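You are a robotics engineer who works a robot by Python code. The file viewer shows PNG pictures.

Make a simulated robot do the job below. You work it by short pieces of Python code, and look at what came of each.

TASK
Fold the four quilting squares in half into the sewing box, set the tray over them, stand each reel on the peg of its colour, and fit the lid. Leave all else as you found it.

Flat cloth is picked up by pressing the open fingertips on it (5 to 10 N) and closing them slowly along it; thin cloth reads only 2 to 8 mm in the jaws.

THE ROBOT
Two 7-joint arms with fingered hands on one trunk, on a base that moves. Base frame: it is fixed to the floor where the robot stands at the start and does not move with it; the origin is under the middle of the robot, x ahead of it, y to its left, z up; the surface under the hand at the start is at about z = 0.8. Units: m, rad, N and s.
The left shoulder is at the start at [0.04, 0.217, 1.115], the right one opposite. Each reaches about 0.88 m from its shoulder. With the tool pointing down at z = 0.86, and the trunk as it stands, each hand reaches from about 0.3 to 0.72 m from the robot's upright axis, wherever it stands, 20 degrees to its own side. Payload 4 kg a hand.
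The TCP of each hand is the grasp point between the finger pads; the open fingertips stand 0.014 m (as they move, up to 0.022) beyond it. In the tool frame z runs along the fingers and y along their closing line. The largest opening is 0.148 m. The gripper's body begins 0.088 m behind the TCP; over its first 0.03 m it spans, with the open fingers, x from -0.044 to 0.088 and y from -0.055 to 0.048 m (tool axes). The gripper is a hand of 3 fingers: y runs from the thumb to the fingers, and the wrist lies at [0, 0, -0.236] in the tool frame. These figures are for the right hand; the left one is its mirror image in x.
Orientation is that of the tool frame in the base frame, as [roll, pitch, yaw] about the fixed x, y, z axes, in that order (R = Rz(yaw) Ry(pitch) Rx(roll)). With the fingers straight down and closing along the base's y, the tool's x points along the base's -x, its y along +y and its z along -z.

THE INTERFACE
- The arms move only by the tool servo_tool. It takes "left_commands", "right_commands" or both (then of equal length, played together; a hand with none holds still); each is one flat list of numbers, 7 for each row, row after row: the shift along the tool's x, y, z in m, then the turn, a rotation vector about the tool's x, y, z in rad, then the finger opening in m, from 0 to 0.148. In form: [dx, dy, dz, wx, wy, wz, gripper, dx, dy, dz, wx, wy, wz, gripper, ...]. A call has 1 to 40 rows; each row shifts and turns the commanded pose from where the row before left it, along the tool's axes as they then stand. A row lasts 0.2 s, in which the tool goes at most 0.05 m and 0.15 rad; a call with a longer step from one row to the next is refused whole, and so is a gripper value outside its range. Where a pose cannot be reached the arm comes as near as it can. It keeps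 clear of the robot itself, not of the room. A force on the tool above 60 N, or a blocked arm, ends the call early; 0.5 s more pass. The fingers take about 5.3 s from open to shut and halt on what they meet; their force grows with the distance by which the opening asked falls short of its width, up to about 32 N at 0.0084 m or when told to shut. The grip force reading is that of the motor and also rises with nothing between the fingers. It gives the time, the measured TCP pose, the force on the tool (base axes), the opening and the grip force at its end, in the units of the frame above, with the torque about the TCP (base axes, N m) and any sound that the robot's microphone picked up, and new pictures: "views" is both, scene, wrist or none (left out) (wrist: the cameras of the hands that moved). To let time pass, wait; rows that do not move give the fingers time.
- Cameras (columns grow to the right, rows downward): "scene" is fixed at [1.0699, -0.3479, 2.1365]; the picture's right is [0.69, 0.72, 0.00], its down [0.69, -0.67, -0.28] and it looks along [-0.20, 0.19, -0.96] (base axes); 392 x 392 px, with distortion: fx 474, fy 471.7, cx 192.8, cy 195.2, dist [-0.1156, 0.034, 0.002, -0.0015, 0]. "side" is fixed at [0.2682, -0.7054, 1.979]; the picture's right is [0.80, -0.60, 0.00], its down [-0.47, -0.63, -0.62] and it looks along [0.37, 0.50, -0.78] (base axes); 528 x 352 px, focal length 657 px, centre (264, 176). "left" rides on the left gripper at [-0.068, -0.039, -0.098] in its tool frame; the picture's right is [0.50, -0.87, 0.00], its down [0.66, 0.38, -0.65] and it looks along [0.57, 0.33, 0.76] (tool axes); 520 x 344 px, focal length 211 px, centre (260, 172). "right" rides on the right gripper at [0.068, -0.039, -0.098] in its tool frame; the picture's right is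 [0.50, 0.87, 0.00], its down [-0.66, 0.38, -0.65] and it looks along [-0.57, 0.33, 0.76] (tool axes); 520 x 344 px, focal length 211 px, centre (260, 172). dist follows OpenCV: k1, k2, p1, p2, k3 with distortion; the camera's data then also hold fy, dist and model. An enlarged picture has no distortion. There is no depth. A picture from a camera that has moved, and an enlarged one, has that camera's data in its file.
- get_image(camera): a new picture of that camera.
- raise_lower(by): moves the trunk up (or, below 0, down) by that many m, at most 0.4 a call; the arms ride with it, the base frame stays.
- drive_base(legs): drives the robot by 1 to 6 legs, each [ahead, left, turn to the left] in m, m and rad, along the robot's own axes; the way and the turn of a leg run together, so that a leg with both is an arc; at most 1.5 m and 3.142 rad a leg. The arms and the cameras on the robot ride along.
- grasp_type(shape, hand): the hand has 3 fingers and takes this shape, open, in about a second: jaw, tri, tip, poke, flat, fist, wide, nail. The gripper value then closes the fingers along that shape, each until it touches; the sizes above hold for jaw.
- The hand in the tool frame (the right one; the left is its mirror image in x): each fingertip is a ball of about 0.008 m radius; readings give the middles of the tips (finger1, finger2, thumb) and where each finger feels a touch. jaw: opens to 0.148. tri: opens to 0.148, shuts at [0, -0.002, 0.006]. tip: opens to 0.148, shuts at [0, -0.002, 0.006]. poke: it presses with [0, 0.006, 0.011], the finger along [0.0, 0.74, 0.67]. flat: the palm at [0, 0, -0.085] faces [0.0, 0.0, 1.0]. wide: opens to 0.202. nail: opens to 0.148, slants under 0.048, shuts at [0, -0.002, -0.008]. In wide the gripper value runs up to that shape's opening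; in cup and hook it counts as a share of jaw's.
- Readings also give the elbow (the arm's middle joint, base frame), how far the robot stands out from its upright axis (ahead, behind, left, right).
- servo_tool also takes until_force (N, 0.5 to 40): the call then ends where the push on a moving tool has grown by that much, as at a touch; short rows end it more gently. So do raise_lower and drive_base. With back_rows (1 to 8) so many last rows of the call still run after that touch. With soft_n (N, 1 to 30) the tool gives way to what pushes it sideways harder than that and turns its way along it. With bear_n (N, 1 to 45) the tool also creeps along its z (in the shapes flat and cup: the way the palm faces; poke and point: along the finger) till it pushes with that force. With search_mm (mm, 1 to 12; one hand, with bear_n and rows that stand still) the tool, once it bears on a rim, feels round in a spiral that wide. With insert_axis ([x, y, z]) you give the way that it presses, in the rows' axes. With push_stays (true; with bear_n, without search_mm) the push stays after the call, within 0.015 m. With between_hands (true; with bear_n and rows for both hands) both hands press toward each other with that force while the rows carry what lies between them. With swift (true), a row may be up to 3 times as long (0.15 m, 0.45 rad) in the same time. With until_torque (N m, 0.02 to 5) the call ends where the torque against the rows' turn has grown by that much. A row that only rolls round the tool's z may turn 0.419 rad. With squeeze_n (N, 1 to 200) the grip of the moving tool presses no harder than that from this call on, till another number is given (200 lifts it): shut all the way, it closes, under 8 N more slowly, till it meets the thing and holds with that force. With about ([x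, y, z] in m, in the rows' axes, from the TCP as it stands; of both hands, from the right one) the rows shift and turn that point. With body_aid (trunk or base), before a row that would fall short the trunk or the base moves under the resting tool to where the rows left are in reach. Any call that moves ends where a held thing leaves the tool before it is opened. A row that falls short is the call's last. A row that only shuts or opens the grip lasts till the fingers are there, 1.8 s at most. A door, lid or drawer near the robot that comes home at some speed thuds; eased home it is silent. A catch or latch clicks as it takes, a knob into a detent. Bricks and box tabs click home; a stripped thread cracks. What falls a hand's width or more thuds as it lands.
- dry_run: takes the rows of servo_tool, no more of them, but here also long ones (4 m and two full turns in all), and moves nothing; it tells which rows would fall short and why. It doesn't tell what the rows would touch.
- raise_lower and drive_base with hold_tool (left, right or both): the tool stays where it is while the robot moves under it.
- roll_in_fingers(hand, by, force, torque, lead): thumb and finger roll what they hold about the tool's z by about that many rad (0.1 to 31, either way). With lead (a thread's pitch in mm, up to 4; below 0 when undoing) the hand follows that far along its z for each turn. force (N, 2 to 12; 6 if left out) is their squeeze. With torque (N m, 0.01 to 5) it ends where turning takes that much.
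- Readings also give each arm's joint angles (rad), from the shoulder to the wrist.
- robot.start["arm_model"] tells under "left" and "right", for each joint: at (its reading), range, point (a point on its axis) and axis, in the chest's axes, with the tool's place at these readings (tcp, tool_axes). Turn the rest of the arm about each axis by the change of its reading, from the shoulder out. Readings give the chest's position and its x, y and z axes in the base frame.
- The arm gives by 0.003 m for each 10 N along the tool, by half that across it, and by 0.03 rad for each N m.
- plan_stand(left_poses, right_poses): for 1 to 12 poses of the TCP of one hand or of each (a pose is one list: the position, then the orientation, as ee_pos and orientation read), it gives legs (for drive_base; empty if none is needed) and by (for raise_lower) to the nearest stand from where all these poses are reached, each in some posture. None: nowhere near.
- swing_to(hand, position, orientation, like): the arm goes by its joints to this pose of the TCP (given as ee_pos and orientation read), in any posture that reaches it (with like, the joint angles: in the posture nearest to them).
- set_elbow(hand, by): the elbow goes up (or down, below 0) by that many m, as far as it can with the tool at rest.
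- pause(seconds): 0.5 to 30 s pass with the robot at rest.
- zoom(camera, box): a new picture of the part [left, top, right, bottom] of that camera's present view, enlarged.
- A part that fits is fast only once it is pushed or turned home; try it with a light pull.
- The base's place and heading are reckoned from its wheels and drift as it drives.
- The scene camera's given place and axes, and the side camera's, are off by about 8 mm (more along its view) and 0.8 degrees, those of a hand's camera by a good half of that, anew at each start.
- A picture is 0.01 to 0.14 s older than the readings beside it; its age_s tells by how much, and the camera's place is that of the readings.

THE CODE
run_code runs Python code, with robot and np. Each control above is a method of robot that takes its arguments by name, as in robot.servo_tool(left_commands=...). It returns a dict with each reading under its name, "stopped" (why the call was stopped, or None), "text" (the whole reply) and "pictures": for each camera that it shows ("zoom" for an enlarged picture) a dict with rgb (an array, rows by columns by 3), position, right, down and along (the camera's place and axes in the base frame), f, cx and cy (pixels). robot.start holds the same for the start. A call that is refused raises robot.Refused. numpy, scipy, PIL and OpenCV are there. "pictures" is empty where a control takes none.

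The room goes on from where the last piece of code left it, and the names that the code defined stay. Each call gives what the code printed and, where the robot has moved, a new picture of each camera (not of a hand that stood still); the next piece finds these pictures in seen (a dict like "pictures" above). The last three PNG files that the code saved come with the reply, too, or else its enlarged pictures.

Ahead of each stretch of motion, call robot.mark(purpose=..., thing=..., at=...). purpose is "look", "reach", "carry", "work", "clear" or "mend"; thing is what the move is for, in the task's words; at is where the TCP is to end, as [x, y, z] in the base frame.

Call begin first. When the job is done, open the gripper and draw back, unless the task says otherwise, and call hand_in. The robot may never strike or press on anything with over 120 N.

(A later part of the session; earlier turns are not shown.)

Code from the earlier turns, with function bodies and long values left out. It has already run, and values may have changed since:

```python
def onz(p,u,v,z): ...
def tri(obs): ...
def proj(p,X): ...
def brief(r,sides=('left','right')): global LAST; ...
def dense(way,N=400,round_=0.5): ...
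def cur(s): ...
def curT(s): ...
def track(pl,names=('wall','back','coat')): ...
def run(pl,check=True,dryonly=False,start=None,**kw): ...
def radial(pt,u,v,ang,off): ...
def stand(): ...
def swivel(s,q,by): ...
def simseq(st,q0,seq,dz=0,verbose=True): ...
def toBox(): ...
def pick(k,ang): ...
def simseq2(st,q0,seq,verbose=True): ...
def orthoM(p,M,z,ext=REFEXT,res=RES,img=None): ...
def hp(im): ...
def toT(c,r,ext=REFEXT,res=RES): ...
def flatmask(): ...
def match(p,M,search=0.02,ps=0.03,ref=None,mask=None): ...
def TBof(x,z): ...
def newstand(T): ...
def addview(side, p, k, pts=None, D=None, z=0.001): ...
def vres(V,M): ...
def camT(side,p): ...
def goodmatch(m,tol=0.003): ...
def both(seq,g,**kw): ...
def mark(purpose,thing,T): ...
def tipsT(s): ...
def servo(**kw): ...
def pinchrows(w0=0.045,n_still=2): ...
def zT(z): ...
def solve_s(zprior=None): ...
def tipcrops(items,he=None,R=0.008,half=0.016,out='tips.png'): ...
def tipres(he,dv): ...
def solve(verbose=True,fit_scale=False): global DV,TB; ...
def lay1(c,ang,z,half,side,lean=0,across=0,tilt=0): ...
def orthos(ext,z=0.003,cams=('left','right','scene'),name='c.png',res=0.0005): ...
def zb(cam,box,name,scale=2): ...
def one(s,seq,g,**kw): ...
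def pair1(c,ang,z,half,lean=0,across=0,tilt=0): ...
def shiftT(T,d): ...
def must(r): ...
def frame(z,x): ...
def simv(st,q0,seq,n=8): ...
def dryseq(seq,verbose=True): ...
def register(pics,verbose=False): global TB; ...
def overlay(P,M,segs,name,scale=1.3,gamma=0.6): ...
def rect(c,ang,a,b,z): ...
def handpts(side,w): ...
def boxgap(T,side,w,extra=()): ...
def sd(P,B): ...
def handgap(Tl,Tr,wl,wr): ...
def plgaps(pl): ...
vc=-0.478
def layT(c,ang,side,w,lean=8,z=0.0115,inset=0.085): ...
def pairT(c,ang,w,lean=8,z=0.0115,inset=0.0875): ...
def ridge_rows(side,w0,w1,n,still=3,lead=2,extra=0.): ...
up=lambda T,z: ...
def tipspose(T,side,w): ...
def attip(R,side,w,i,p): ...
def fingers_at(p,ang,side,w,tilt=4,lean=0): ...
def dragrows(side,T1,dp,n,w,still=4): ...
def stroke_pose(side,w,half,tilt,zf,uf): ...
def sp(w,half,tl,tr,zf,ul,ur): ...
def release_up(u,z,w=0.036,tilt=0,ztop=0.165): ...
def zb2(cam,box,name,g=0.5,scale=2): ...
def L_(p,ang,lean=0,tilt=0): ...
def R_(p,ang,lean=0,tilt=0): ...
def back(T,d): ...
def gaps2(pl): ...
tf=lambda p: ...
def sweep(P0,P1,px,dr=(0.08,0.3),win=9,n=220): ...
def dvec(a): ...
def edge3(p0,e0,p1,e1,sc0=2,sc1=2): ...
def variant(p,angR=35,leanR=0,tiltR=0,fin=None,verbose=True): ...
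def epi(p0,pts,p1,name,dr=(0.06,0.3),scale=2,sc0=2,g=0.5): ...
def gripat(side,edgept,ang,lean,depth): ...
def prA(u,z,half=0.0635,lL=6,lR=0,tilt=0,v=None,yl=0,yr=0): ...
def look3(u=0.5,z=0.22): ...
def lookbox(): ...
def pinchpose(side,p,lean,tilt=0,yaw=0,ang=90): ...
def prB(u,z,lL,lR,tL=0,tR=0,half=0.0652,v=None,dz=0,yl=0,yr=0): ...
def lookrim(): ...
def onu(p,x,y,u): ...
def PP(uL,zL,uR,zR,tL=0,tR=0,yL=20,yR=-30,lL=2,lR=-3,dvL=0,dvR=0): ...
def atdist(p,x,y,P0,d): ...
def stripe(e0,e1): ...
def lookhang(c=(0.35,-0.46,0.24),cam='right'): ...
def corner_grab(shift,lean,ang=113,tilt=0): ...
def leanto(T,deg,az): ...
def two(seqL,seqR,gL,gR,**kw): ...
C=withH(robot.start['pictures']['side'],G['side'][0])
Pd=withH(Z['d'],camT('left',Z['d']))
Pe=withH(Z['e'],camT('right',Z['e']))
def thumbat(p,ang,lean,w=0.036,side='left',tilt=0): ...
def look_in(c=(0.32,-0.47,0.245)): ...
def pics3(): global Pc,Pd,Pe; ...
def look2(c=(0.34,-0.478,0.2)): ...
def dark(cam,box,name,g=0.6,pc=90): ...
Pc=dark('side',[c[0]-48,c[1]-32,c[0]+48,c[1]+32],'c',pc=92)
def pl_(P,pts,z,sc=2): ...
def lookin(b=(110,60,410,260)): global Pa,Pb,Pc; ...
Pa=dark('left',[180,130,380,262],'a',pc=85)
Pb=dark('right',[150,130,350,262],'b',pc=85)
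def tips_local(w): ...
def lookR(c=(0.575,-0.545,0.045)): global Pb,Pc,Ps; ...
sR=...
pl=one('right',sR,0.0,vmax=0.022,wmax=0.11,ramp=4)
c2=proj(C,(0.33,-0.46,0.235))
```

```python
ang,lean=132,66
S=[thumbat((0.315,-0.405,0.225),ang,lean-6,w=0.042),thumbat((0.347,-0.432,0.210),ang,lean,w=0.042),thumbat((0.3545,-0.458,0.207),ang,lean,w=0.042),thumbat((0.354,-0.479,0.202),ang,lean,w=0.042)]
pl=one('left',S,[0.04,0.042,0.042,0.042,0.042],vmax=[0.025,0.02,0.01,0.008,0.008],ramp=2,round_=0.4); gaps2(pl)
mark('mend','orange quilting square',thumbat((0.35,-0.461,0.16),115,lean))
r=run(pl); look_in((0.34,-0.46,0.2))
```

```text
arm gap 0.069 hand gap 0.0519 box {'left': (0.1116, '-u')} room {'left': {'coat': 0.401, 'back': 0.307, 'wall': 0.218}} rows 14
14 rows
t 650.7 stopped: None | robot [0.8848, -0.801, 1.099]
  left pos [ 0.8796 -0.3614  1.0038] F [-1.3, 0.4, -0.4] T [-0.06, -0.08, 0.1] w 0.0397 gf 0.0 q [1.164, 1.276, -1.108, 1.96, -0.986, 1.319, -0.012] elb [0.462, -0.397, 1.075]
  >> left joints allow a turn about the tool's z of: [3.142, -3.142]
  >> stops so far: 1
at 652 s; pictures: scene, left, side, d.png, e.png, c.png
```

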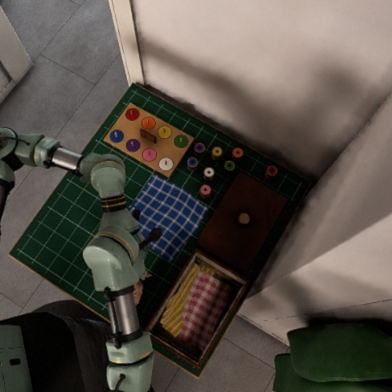

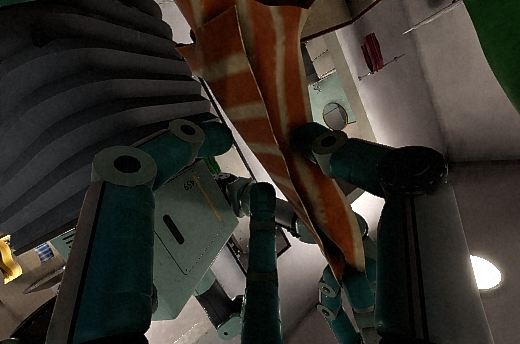

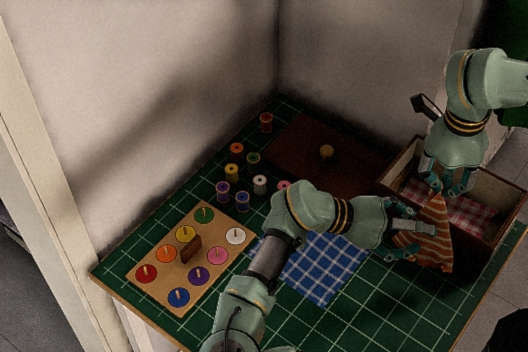

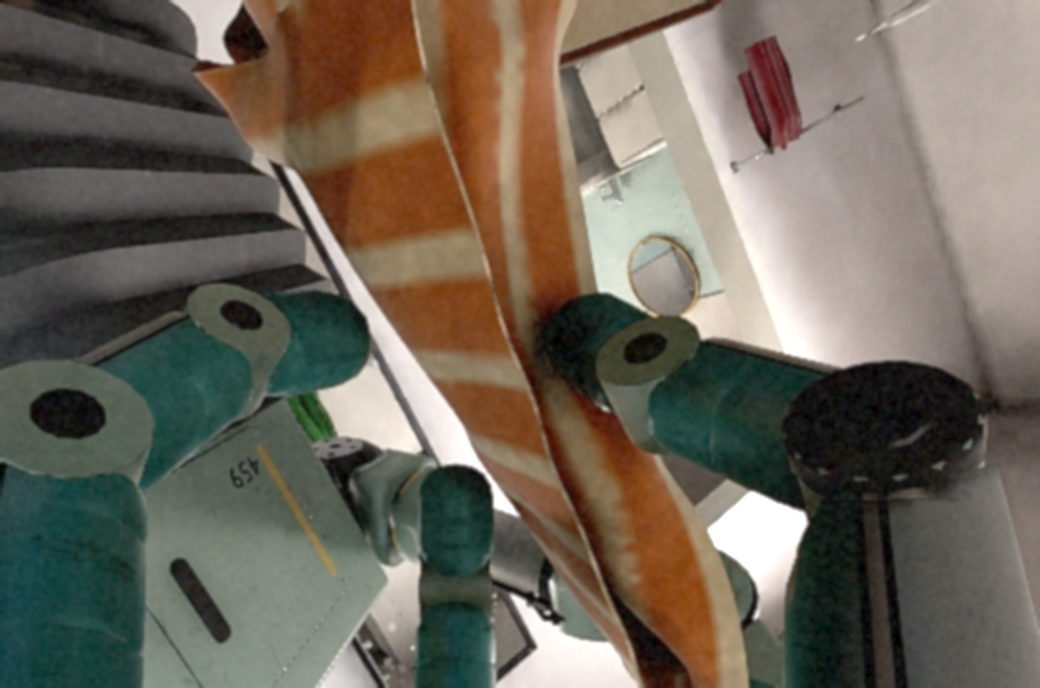

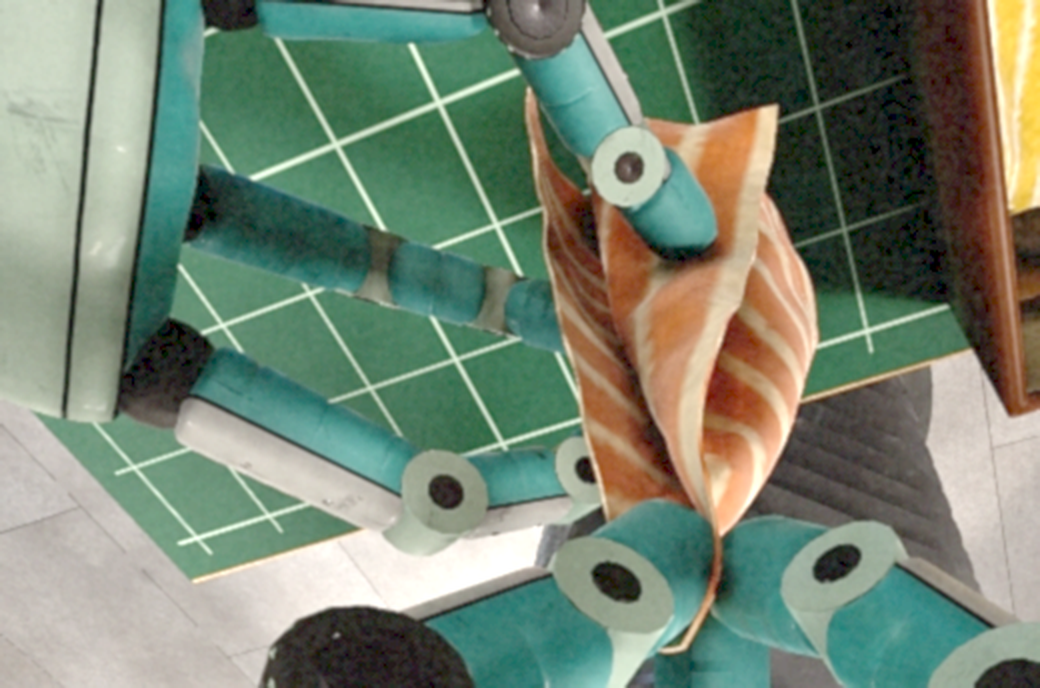

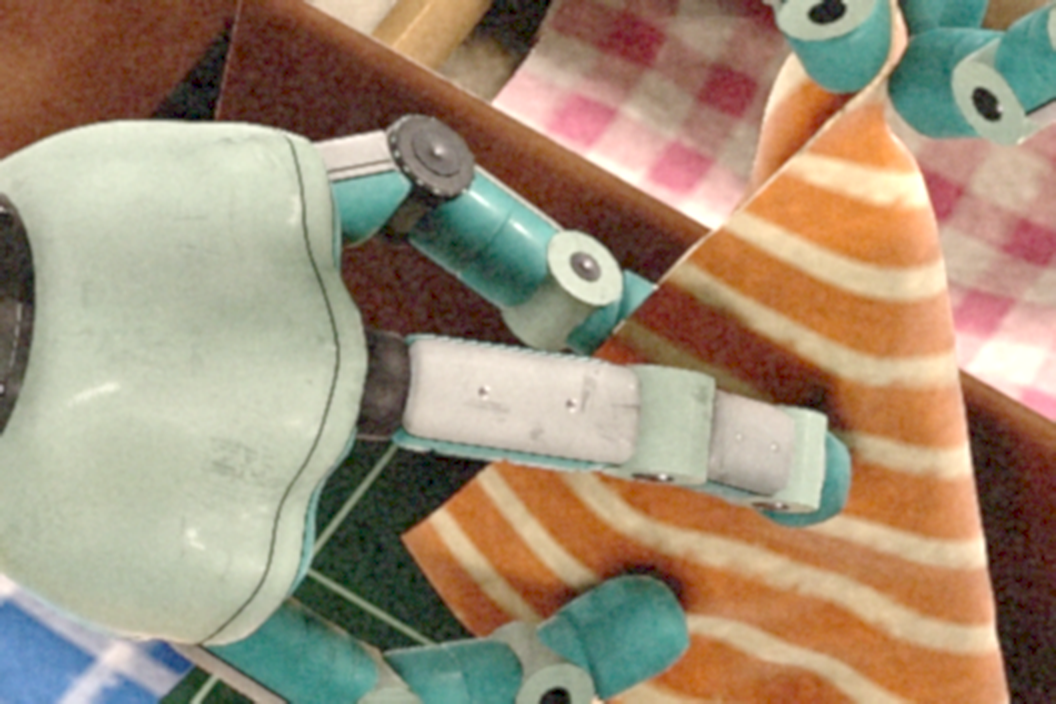

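```python
pics3(); Tl=curT('left')
K2,res=tri([(Pc,402/2,537/2),(Pe,528/2,88/2)]); print(K2,res,np.round((K2-Tl[:3,3])@Tl[:3,:3],4))
E2=edge3(Pc,[(440,508),(490,465),(610,340),(660,285),(730,220)],Pd,[(412,0),(428,80),(455,165),(485,265),(510,340),(540,420),(575,520),(610,610),(640,688)])
print(np.round((E2-Tl[:3,3])@Tl[:3,:3],4))
E1=edge3(Pc,[(425,575),(455,612),(478,636)],Pe,[(528,88),(545,145),(570,180),(595,205)])
print(np.round((E1-Tl[:3,3])@Tl[:3,:3],4))
```

```text
[ 0.3224 -0.4496  0.1504] [0.0023, 0.0023] [-0.0636 -0.0254 -0.0125]
[440. 508.] [431.  91.] [ 0.3294 -0.4554  0.1561] 0.0
[490. 465.] [481. 252.] [ 0.3302 -0.4621  0.1763] 0.0
[610. 340.] [576. 524.] [ 0.3328 -0.4761  0.2266] 0.0
[660. 285.] [606. 599.] [ 0.3345 -0.4813  0.2462] 0.0001
[730. 220.] [634. 672.] [ 0.3369 -0.4889  0.2698] 0.0
[[-0.0547 -0.0267 -0.0066]
 [-0.034  -0.0227 -0.0098]
 [ 0.0168 -0.0153 -0.019 ]
 [ 0.0368 -0.013  -0.0224]
 [ 0.0613 -0.0097 -0.0254]]
[425. 575.] [542. 136.] [ 0.3199 -0.459   0.1483] 0.0001
[455. 612.] [556. 161.] [ 0.3196 -0.4668  0.1431] 0.0
[478. 636.] [568. 177.] [ 0.3201 -0.4722  0.1393] 0.0001
[[-0.0633 -0.0172 -0.0067]
 [-0.0659 -0.0118  0.0005]
 [-0.0676 -0.0086  0.006 ]]
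at 652 s; pictures: none, as the robot has not moved
```

```python
S=[thumbat((0.346,-0.477,0.18),124,lean,w=0.042),thumbat((0.339,-0.471,0.161),116,lean,w=0.04)]
pl=one('left',S,[0.042,0.042,0.04],vmax=0.009,ramp=2); gaps2(pl); r=run(pl); look_in((0.33,-0.46,0.18))
```

```text
arm gap 0.073 hand gap 0.0587 box {'left': (0.1001, '-u')} room {'left': {'coat': 0.403, 'back': 0.317, 'wall': 0.256}} rows 7
7 rows
t 656.4 stopped: None | robot [0.8848, -0.801, 1.099]
  left pos [ 0.8585 -0.3511  0.9642] F [-1.1, 0.2, 0.8] T [0.08, 0.03, 0.14] w 0.0397 gf 0.0 q [1.171, 1.15, -1.182, 1.714, -1.124, 1.728, -0.426] elb [0.497, -0.372, 1.058]
  >> left joints allow a turn about the tool's z of: [2.618, -3.491]
  >> stops so far: 1
at 657 s; pictures: scene, left, side, d.png, e.png, c.png
```

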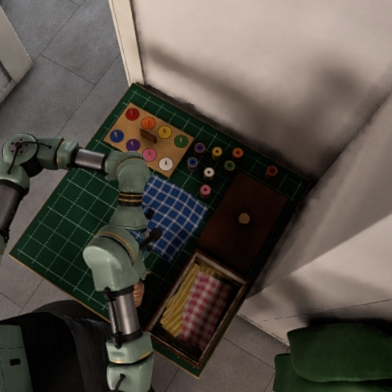

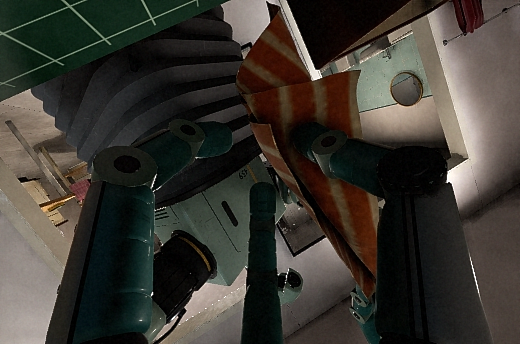

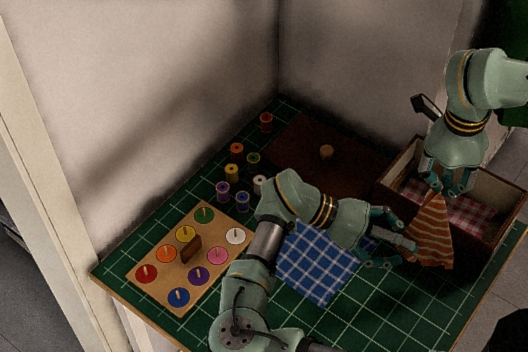

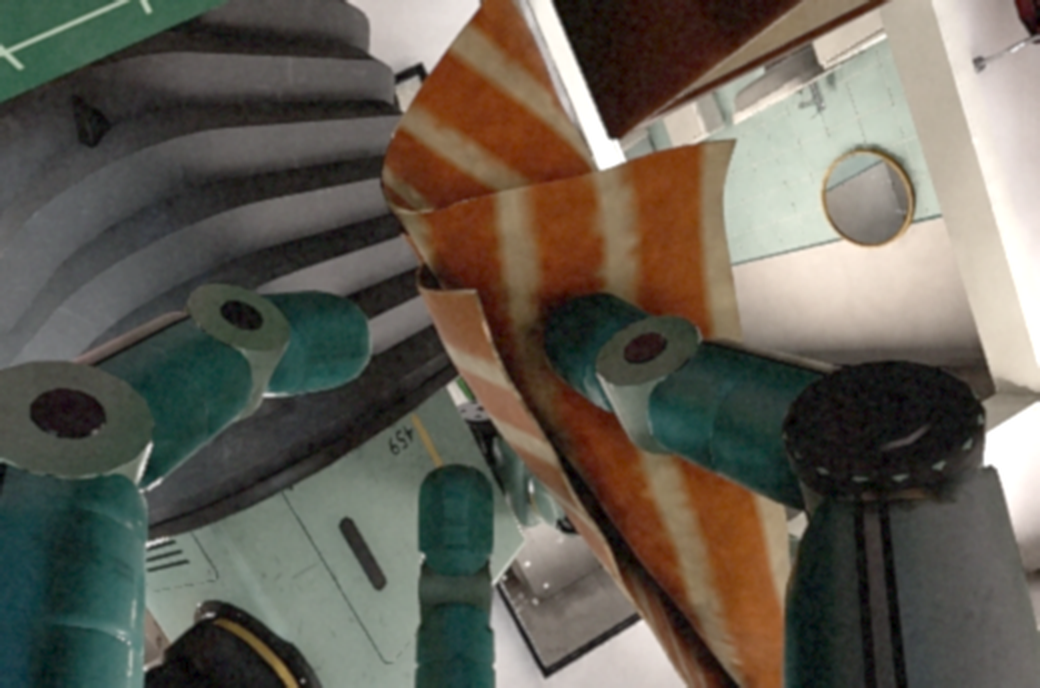

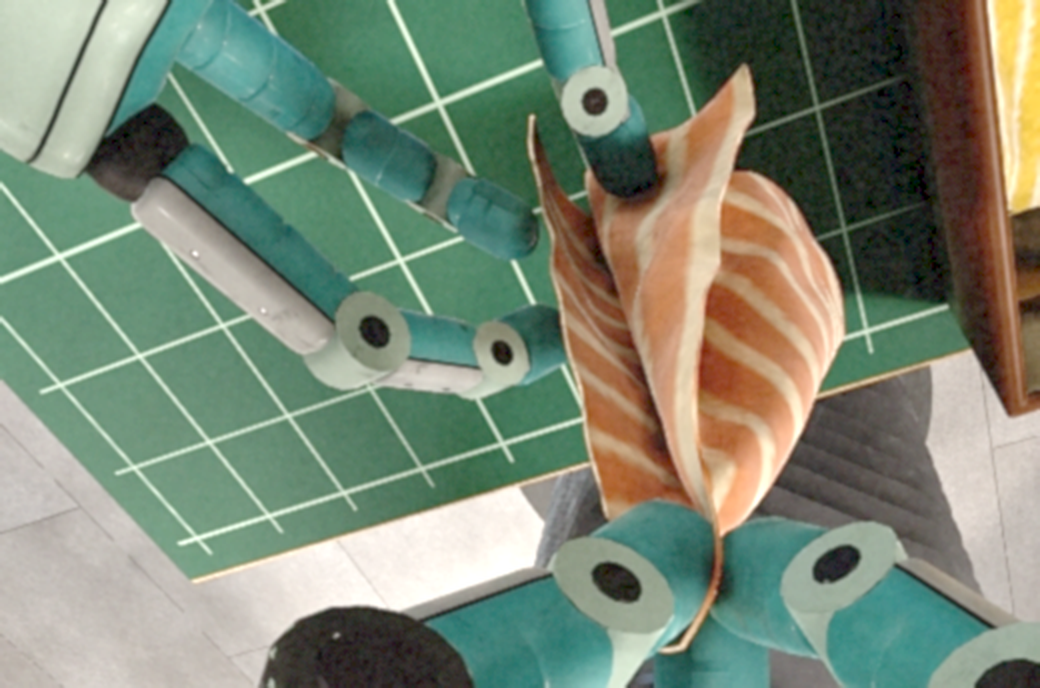

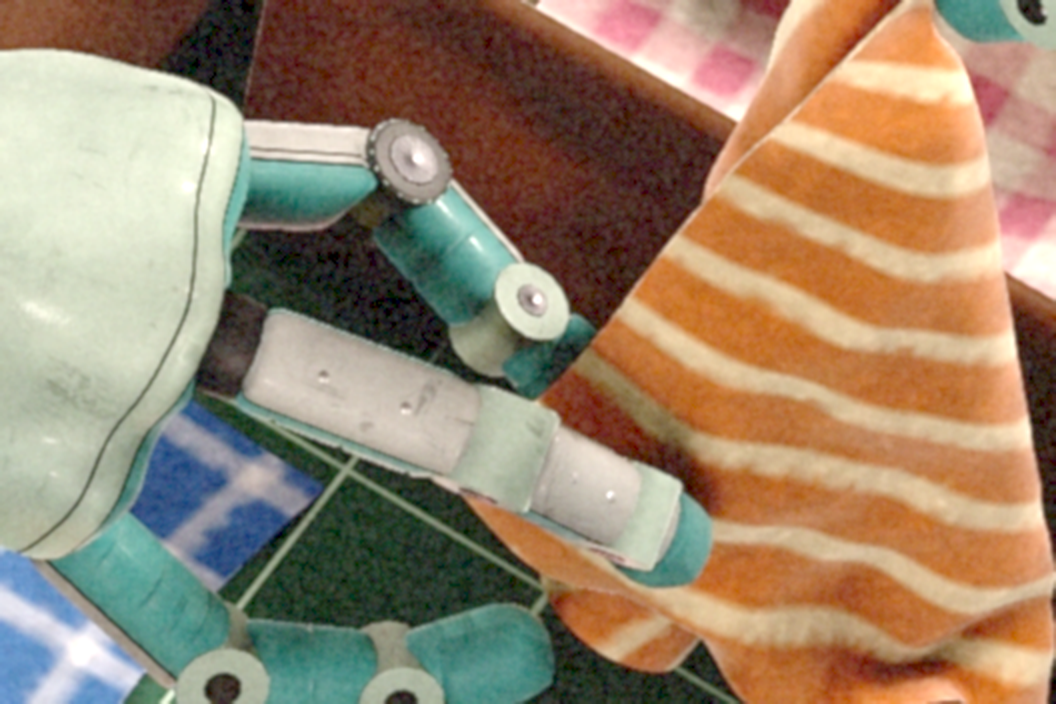

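```python
pics3(); Tl=curT('left')
K2,res=tri([(Pd,477/2,290/2),(Pe,531/2,114/2)]); k=(K2-Tl[:3,3])@Tl[:3,:3]; print(K2,res,np.round(k,4))
E2=edge3(Pc,[(545,395),(580,355),(625,300),(675,235)],Pd,[(477,290),(492,345),(520,395),(560,465),(600,540),(640,605),(690,680)])
print(np.round((E2-Tl[:3,3])@Tl[:3,:3],4))
```

```text
[ 0.3189 -0.4537  0.1417] [0.0012, 0.0012] [-0.0279 -0.0182 -0.008 ]
[545. 395.] [565. 474.] [ 0.3238 -0.4674  0.1796] 0.0001
[580. 355.] [595. 531.] [ 0.3254 -0.4711  0.1945] 0.0001
[625. 300.] [633. 594.] [ 0.3279 -0.4753  0.2135] 0.0
[675. 235.] [671. 652.] [ 0.3314 -0.4795  0.2337] 0.0
[[ 0.0126 -0.0165 -0.0104]
 [ 0.0277 -0.0163 -0.0128]
 [ 0.0471 -0.0167 -0.0162]
 [ 0.0678 -0.018  -0.0196]]
at 657 s; pictures: none, as the robot has not moved
```

```python
rows=[]
for w in (0.036,0.030,0.024,0.018,0.0125): rows+=[-0.0018,-0.0012,0.0004,0,0,0,w]
rows+=[0,0,0,0,0,0,0.0]*2
r=robot.servo_tool(left_commands=rows,squeeze_n=15); brief(r,('left',)); look_in((0.33,-0.46,0.18))
print(curT('left')[:3,3],curT('right')[:3,3],np.linalg.norm(curT('left')[:3,3]-curT('right')[:3,3]),np.linalg.norm(tipsT('left').mean(0)-tipsT('right').mean(0)))
```

```text
t 659.7 stopped: None | robot [0.8848, -0.801, 1.099]
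  left pos [ 0.862  -0.3455  0.9551] F [-1.1, -0.4, 0.5] T [0.08, 0.0, 0.2] w 0.0145 gf 14.7 q [1.162, 1.131, -1.189, 1.682, -1.136, 1.735, -0.447] elb [0.503, -0.369, 1.053]
  >> left joints allow a turn about the tool's z of: [2.618, -3.665]
  >> stops so far: 1
[ 0.3158 -0.4741  0.1548] [ 0.3561 -0.5     0.3191] 0.17113775153366947 0.16546671641171704
at 660 s; pictures: scene, left, side, d.png, e.png, c.png
```

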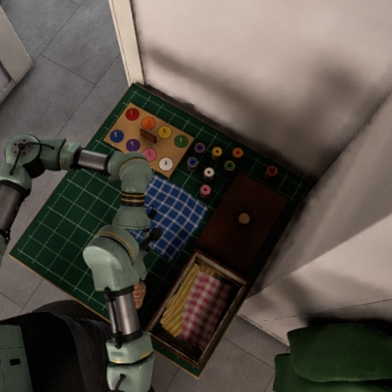

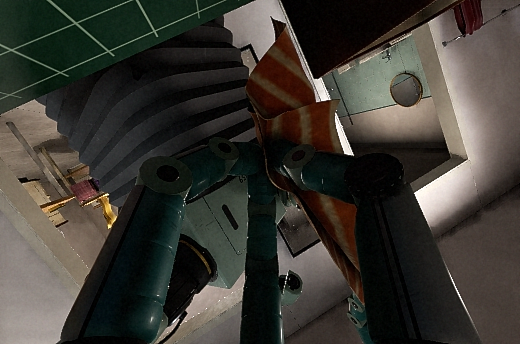

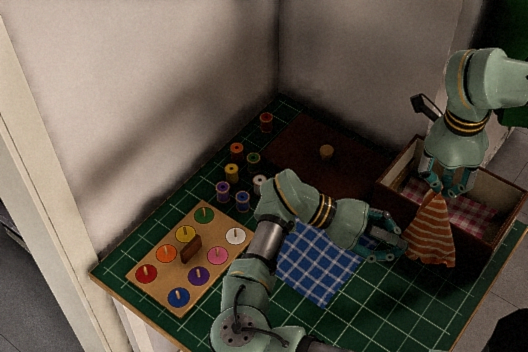

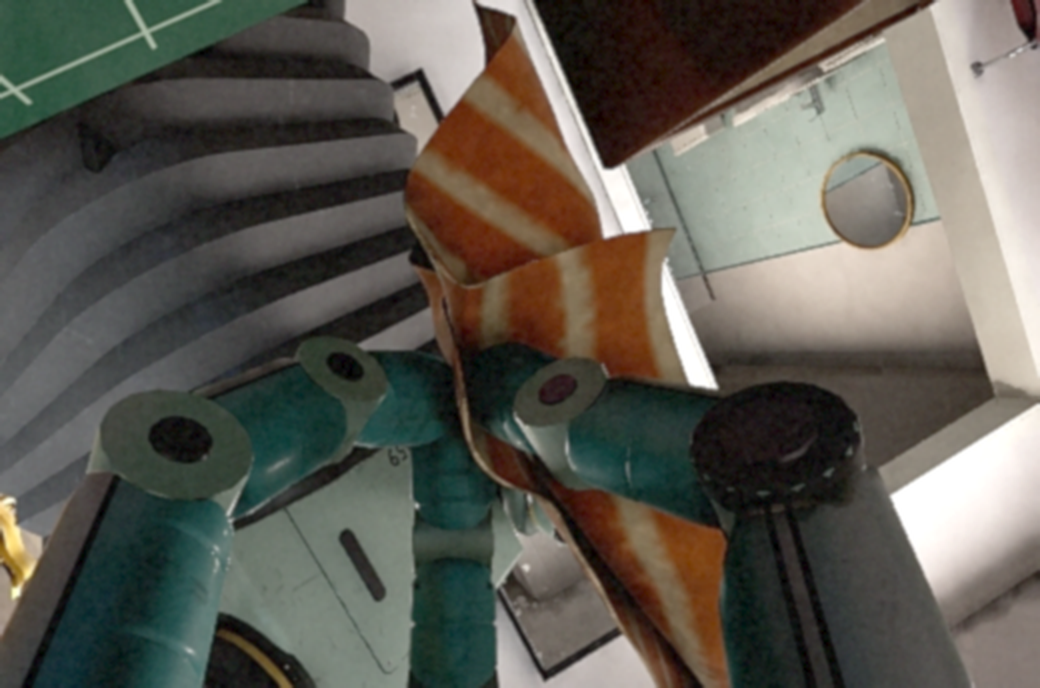

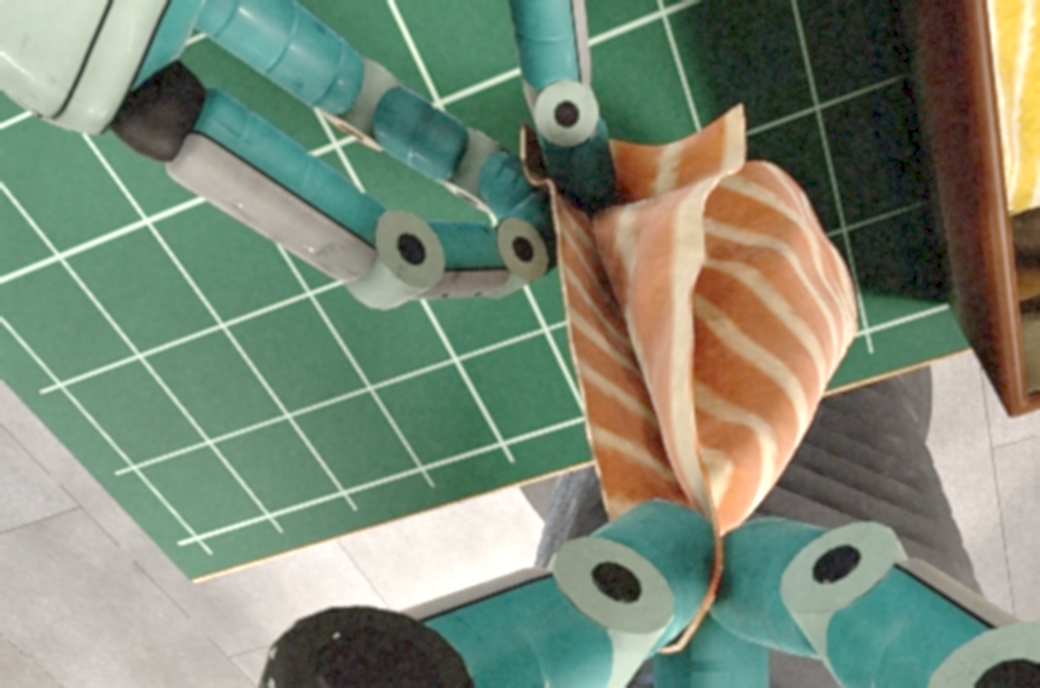

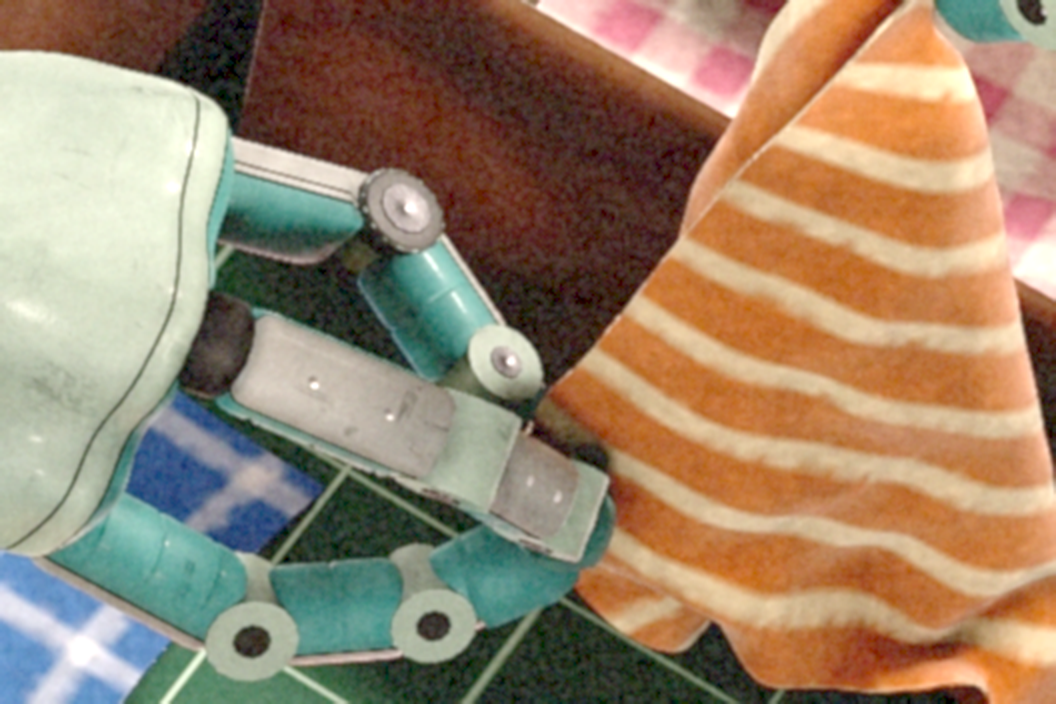

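```python
sL=[L_((0.295,-0.425,0.195),118,50),L_((0.30,-0.395,0.262),110,26),L_((0.34,-0.397,0.30),97,4)]
sR=[R_((0.353,-0.518,0.315),182,0),R_((0.349,-0.543,0.31),138,0),R_((0.345,-0.56,0.30),88,2)]
pl=two(sL,sR,0.0,0.0,vmax=0.02,wmax=0.12)
gaps2(pl)
pc=lambda T:T[:3,3]+T[:3,:3]@np.array([0,-0.002,0.006])
d=[np.linalg.norm(pc(a)-pc(b)) for a,b in zip(pl['left'][0],pl['right'][0])]; print(np.round(d,3)); assert max(d)<0.168
mark('carry','orange quilting square',sL[-1])
r=run(pl); r=robot.pause(seconds=1.0); look2()
```

```text
arm gap 0.032 hand gap 0.0684 box {'left': (0.1042, '-u'), 'right': (0.1875, '-u')} room {'left': {'coat': 0.338, 'back': 0.231, 'wall': 0.234}, 'right': {'coat': 0.197, 'back': 0.223, 'wall': 0.445}} rows 22
[0.164 0.161 0.158 0.156 0.155 0.155 0.154 0.153 0.152 0.151 0.152 0.154 0.156 0.157 0.158 0.158 0.158 0.158 0.159 0.161 0.162 0.163]
22 rows
t 665.1 stopped: None | robot [0.8848, -0.801, 1.099]
  left pos [ 0.864  -0.2656  1.1001] F [0.3, -0.4, 0.0] T [-0.09, 0.02, -0.01] w 0.0118 gf 15.5 q [2.035, 0.796, -1.548, 1.634, -2.056, 2.398, -0.686] elb [0.608, -0.336, 1.24]
  right pos [ 0.9127 -0.42    1.1001] F [-0.8, 1.5, 0.1] T [-0.09, -0.06, 0.01] w 0.0 gf 15.0 q [2.332, -0.136, -1.721, 1.499, 2.826, -1.667, -0.265] elb [1.143, -0.593, 1.359]
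  >> left joints allow a turn about the tool's z of: [2.269, -4.014]
  >> right joints allow a turn about the tool's z of: [3.316, -3.491]
  >> stops so far: 1
at 667 s; pictures: scene, right, left, side, d.png, e.png, c.png
```

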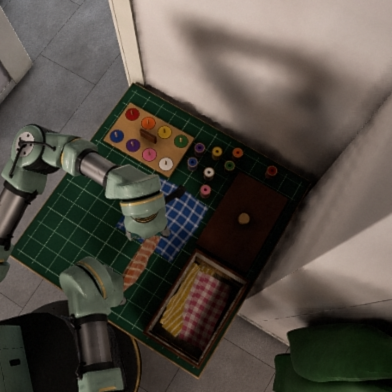

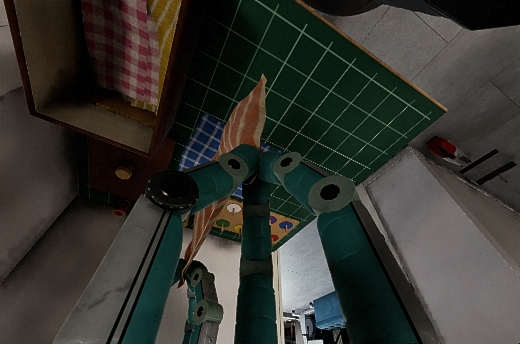

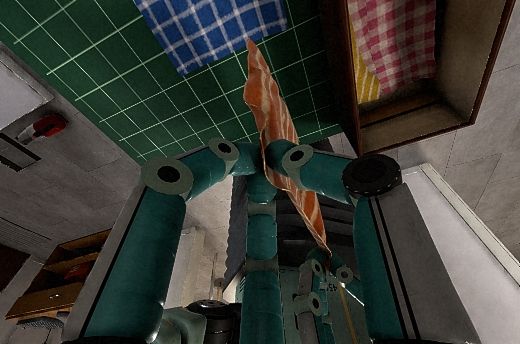

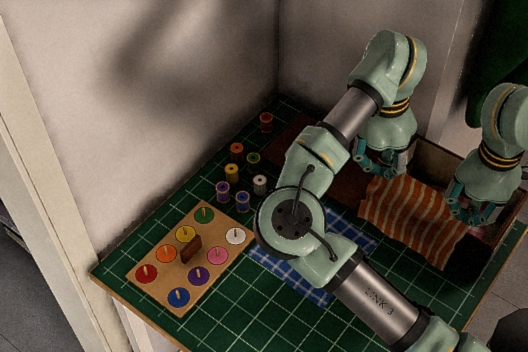

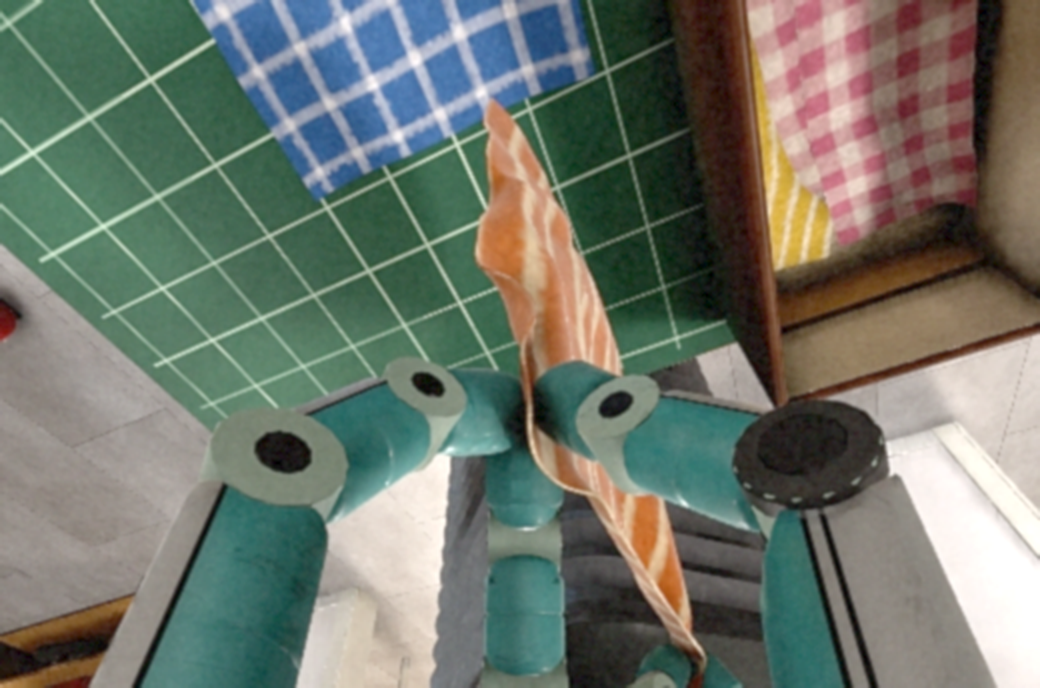

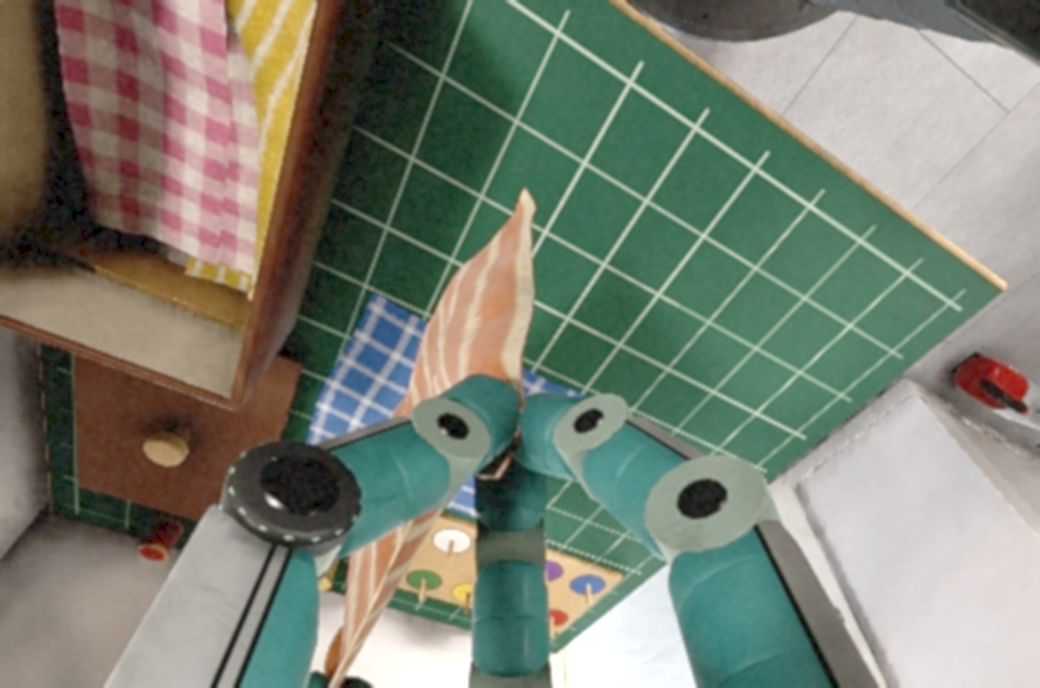

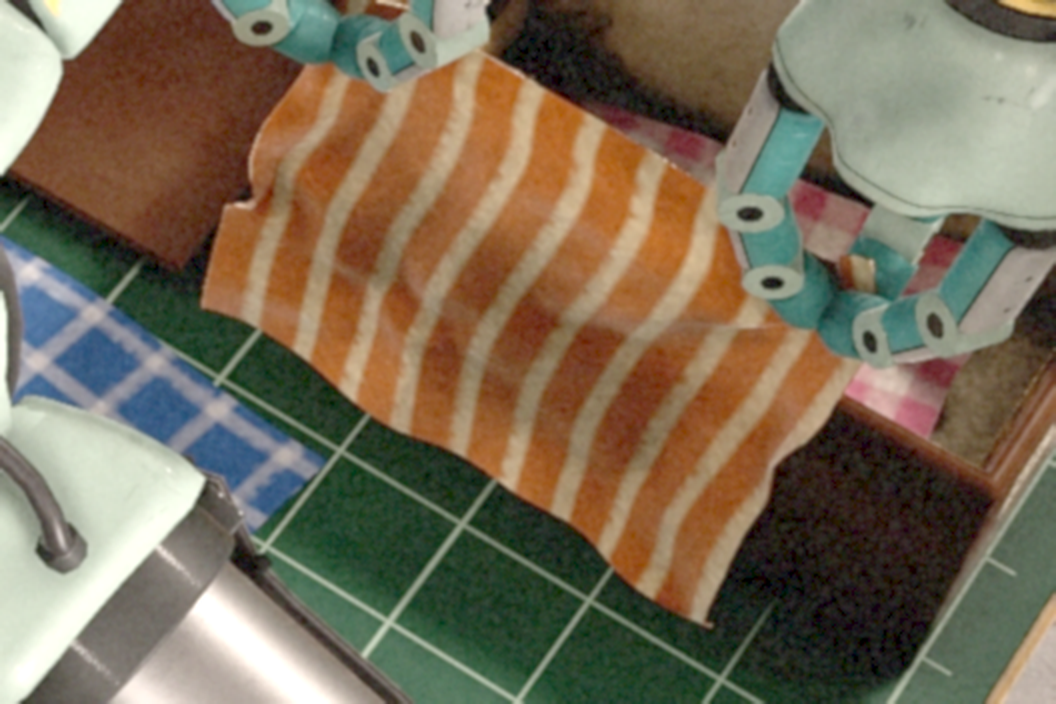

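```python
pics3()
print('K1',tri([(Pd,492/2,98/2),(Pc,201/2,306/2)]),'K4',tri([(Pe,527/2,188/2),(Pc,708/2,626/2)]))
E=edge3(Pc,[(490,55),(560,95),(640,145),(700,180)],Pd,[(590,495),(620,545),(650,592),(690,648)])
print('bottom'); E=edge3(Pc,[(250,325),(305,358),(350,398),(400,430),(460,455),(510,488),(565,522),(610,562)],Pd,[(492,98),(520,130),(550,185),(575,240),(600,295),(620,365)])
print('left edge'); E=edge3(Pc,[(212,255),(225,207),(250,200),(250,165),(262,125),(300,75)],Pd,[(492,98),(485,120),(487,165),(490,205),(477,235),(480,265),(500,285),(520,340)])
print(tipsT('left').mean(0),tipsT('right').mean(0))
```

```text
K1 (array([ 0.343 , -0.3681,  0.1239]), [0.0001, 0.0001]) K4 (array([ 0.3422, -0.5576,  0.116 ]), [0.0, 0.0])
[490.  55.] [624. 551.] [ 0.3494 -0.4393  0.3063] 0.0001
[560.  95.] [648. 588.] [ 0.3503 -0.4621  0.3047] 0.0001
[640. 145.] [667. 615.] [ 0.3513 -0.4879  0.3006] 0.0001
[700. 180.] [680. 634.] [ 0.3523 -0.5069  0.2984] 0.0001
bottom
[250. 325.] [520. 130.] [ 0.3487 -0.3842  0.1205] 0.0001
[305. 358.] [541. 169.] [ 0.3513 -0.4042  0.116 ] 0.0001
[350. 398.] [556. 199.] [ 0.3524 -0.4224  0.1076] 0.0001
[400. 430.] [570. 229.] [ 0.3537 -0.4409  0.104 ] 0.0002
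[460. 455.] [586. 265.] [ 0.3555 -0.4621  0.1069] 0.0001
[510. 488.] [598. 290.] [ 0.3566 -0.4808  0.1036] 0.0
[565. 522.] [608. 321.] [ 0.3558 -0.5016  0.1044] 0.0002
[610. 562.] [612. 339.] [ 0.3552 -0.5193  0.098 ] 0.0002
left edge
[212. 255.] [485. 129.] [ 0.3397 -0.3701  0.1583] 0.0001
[225. 207.] [487. 156.] [ 0.34   -0.3715  0.1855] 0.0
[250. 200.] [490. 200.] [ 0.3372 -0.3805  0.2   ] 0.0
[250. 165.] [489. 206.] [ 0.3387 -0.3776  0.2143] 0.0
[262. 125.] [480. 260.] [ 0.3346 -0.3808  0.2417] 0.0
[300.  75.] [510. 312.] [ 0.3409 -0.3869  0.2647] 0.0001
[ 0.34   -0.3973  0.2966] [ 0.3423 -0.5572  0.2928]
at 667 s; pictures: none, as the robot has not moved
```

```python
vL,vR=vc+0.080,vc-0.080; dv=-0.006
seq=[PP(0.385,0.322,0.385,0.320,0,0,10,-8,2,1,dv/2,dv/2),PP(0.49,0.325,0.49,0.322,3,3,16,-15,1,0,dv,dv),PP(0.56,0.285,0.56,0.283,7,7,20,-20,1,0,dv,dv),PP(0.583,0.222,0.583,0.222,10,10,20,-20,1,0,dv,dv)]
pl=both(seq,0.0,vmax=0.02,wmax=0.1,ramp=5); g=gaps2(pl); assert g[2]>0.01
mark('carry','orange quilting square',seq[-1][0])
r=run(pl); r=robot.pause(seconds=1.0)
lookin((140,10,380,170))
```

```text
arm gap 0.008 hand gap 0.0528 box {'left': (0.0228, 'back'), 'right': (0.0953, '+u')} room {'left': {'coat': 0.137, 'back': 0.036, 'wall': 0.337}, 'right': {'coat': 0.118, 'back': 0.132, 'wall': 0.522}} rows 19
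19 rows
t 671.7 stopped: None | robot [0.8848, -0.801, 1.099]
  left pos [ 1.0983 -0.2068  1.0281] F [0.0, -0.5, 0.2] T [-0.08, -0.01, 0.0] w 0.0116 gf 14.9 q [1.77, 0.279, -1.428, 1.089, -2.161, 2.032, -0.321] elb [0.804, -0.32, 1.189]
  right pos [ 1.1422 -0.36    1.0274] F [0.1, 1.4, 0.4] T [-0.06, 0.07, 0.02] w 0.0 gf 15.0 q [2.066, 0.188, -1.822, 1.539, 2.499, -1.866, -0.108] elb [1.277, -0.593, 1.281]
  >> left joints allow a turn about the tool's z of: [2.618, -3.665]
  >> right joints allow a turn about the tool's z of: [3.665, -3.491]
  >> stops so far: 1
at 674 s; pictures: scene, right, left, side, c.png, a.png, b.png
```

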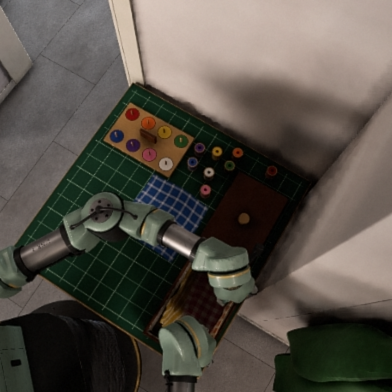

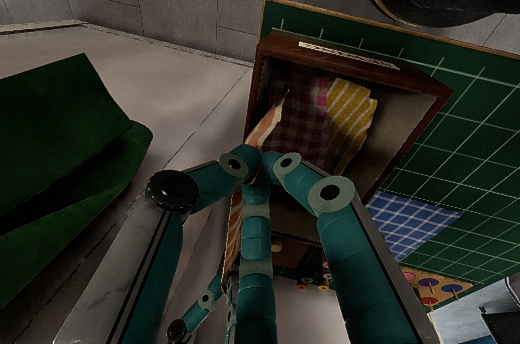

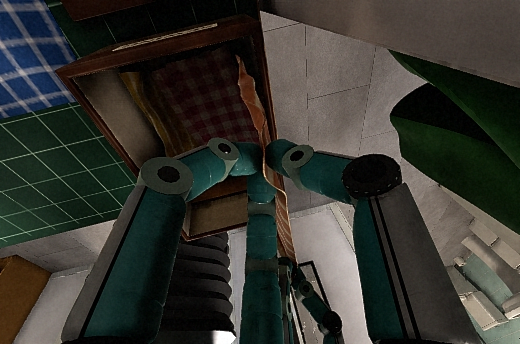

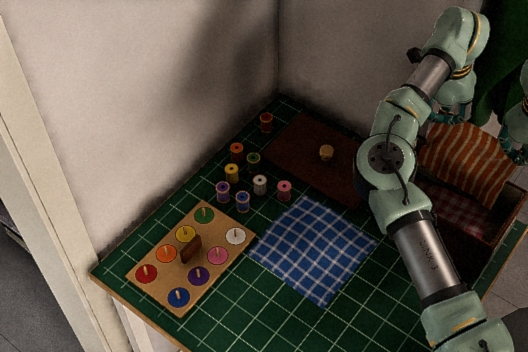

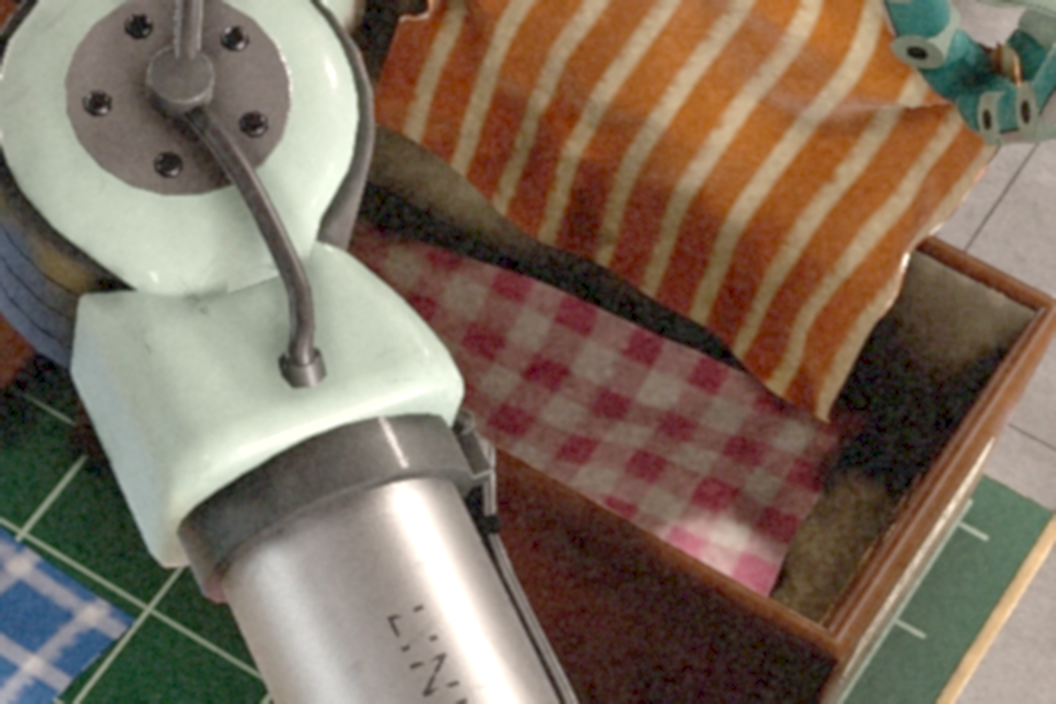

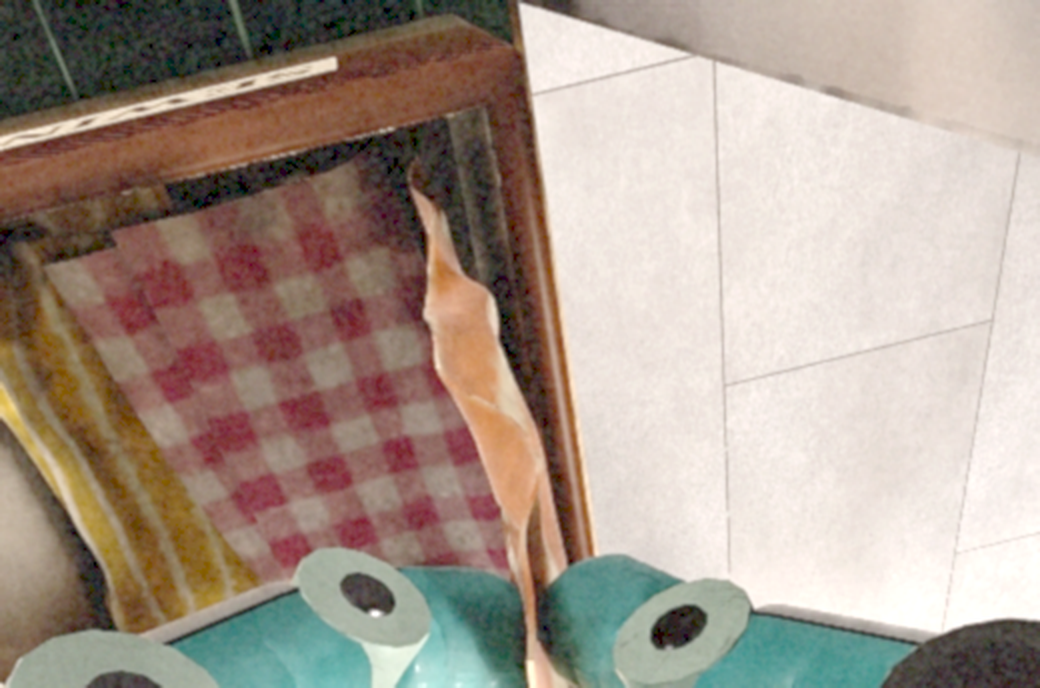

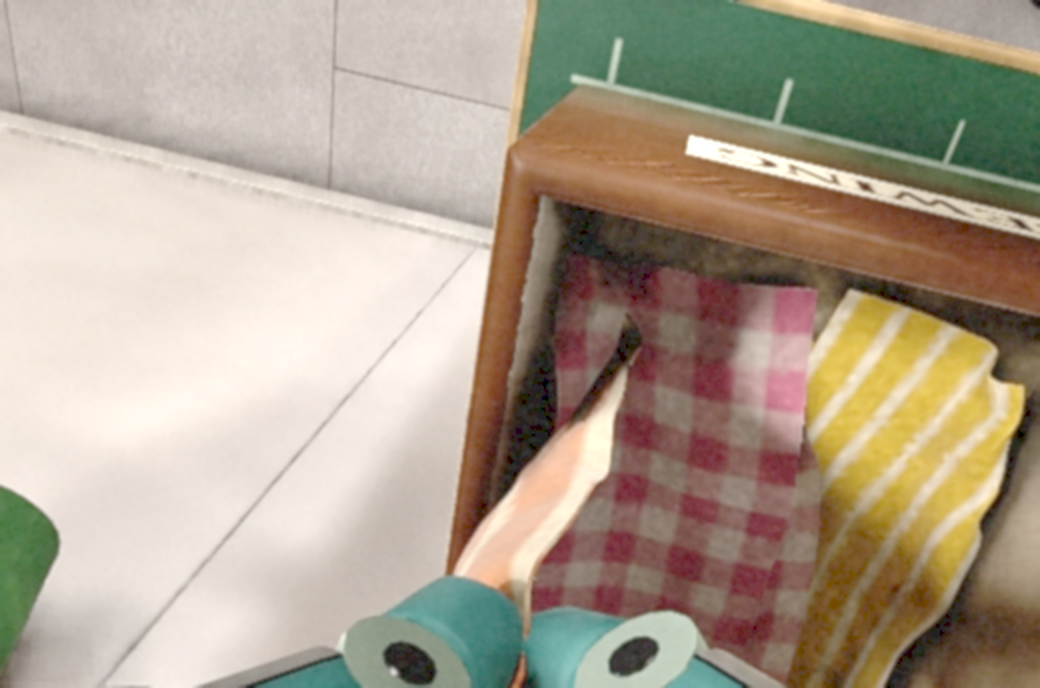

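```python
print('K4',tri([(Pb,628/2,314/2),(Pc,828/2,420/2)]))
print([np.round(onz(Pa,415/2,162/2,z),4) for z in (0.04,0.05,0.06)])
E=edge3(Pc,[(770,388),(740,362),(700,325)],Pb,[(628,314),(610,360),(585,395),(560,430),(520,480)])
E=edge3(Pc,[(380,125),(410,140),(460,172),(500,212)],Pa,[(415,162),(430,200),(450,240),(470,275),(490,300),(505,360)])
```

```text
K4 (array([ 0.5789, -0.5597,  0.0417]), [0.0009, 0.0009])
[array([ 0.5875, -0.376 ,  0.04  ]), array([ 0.5871, -0.3743,  0.05  ]), array([ 0.5868, -0.3726,  0.06  ])]
[770. 388.] [594. 382.] [ 0.5839 -0.5367  0.0363] 0.0001
[740. 362.] [569. 417.] [ 0.5891 -0.5232  0.0346] 0.0001
[700. 325.] [537. 459.] [ 0.597  -0.5047  0.0321] 0.0001
[380. 125.] [423. 183.] [ 0.5877 -0.378   0.0573] 0.0
[410. 140.] [442. 225.] [ 0.5904 -0.3892  0.0546] 0.0
[460. 172.] [475. 281.] [ 0.5967 -0.4079  0.0444] 0.0
[500. 212.] [495. 320.] [ 0.6014 -0.4247  0.0296] 0.0001
at 674 s; pictures: none, as the robot has not moved
```

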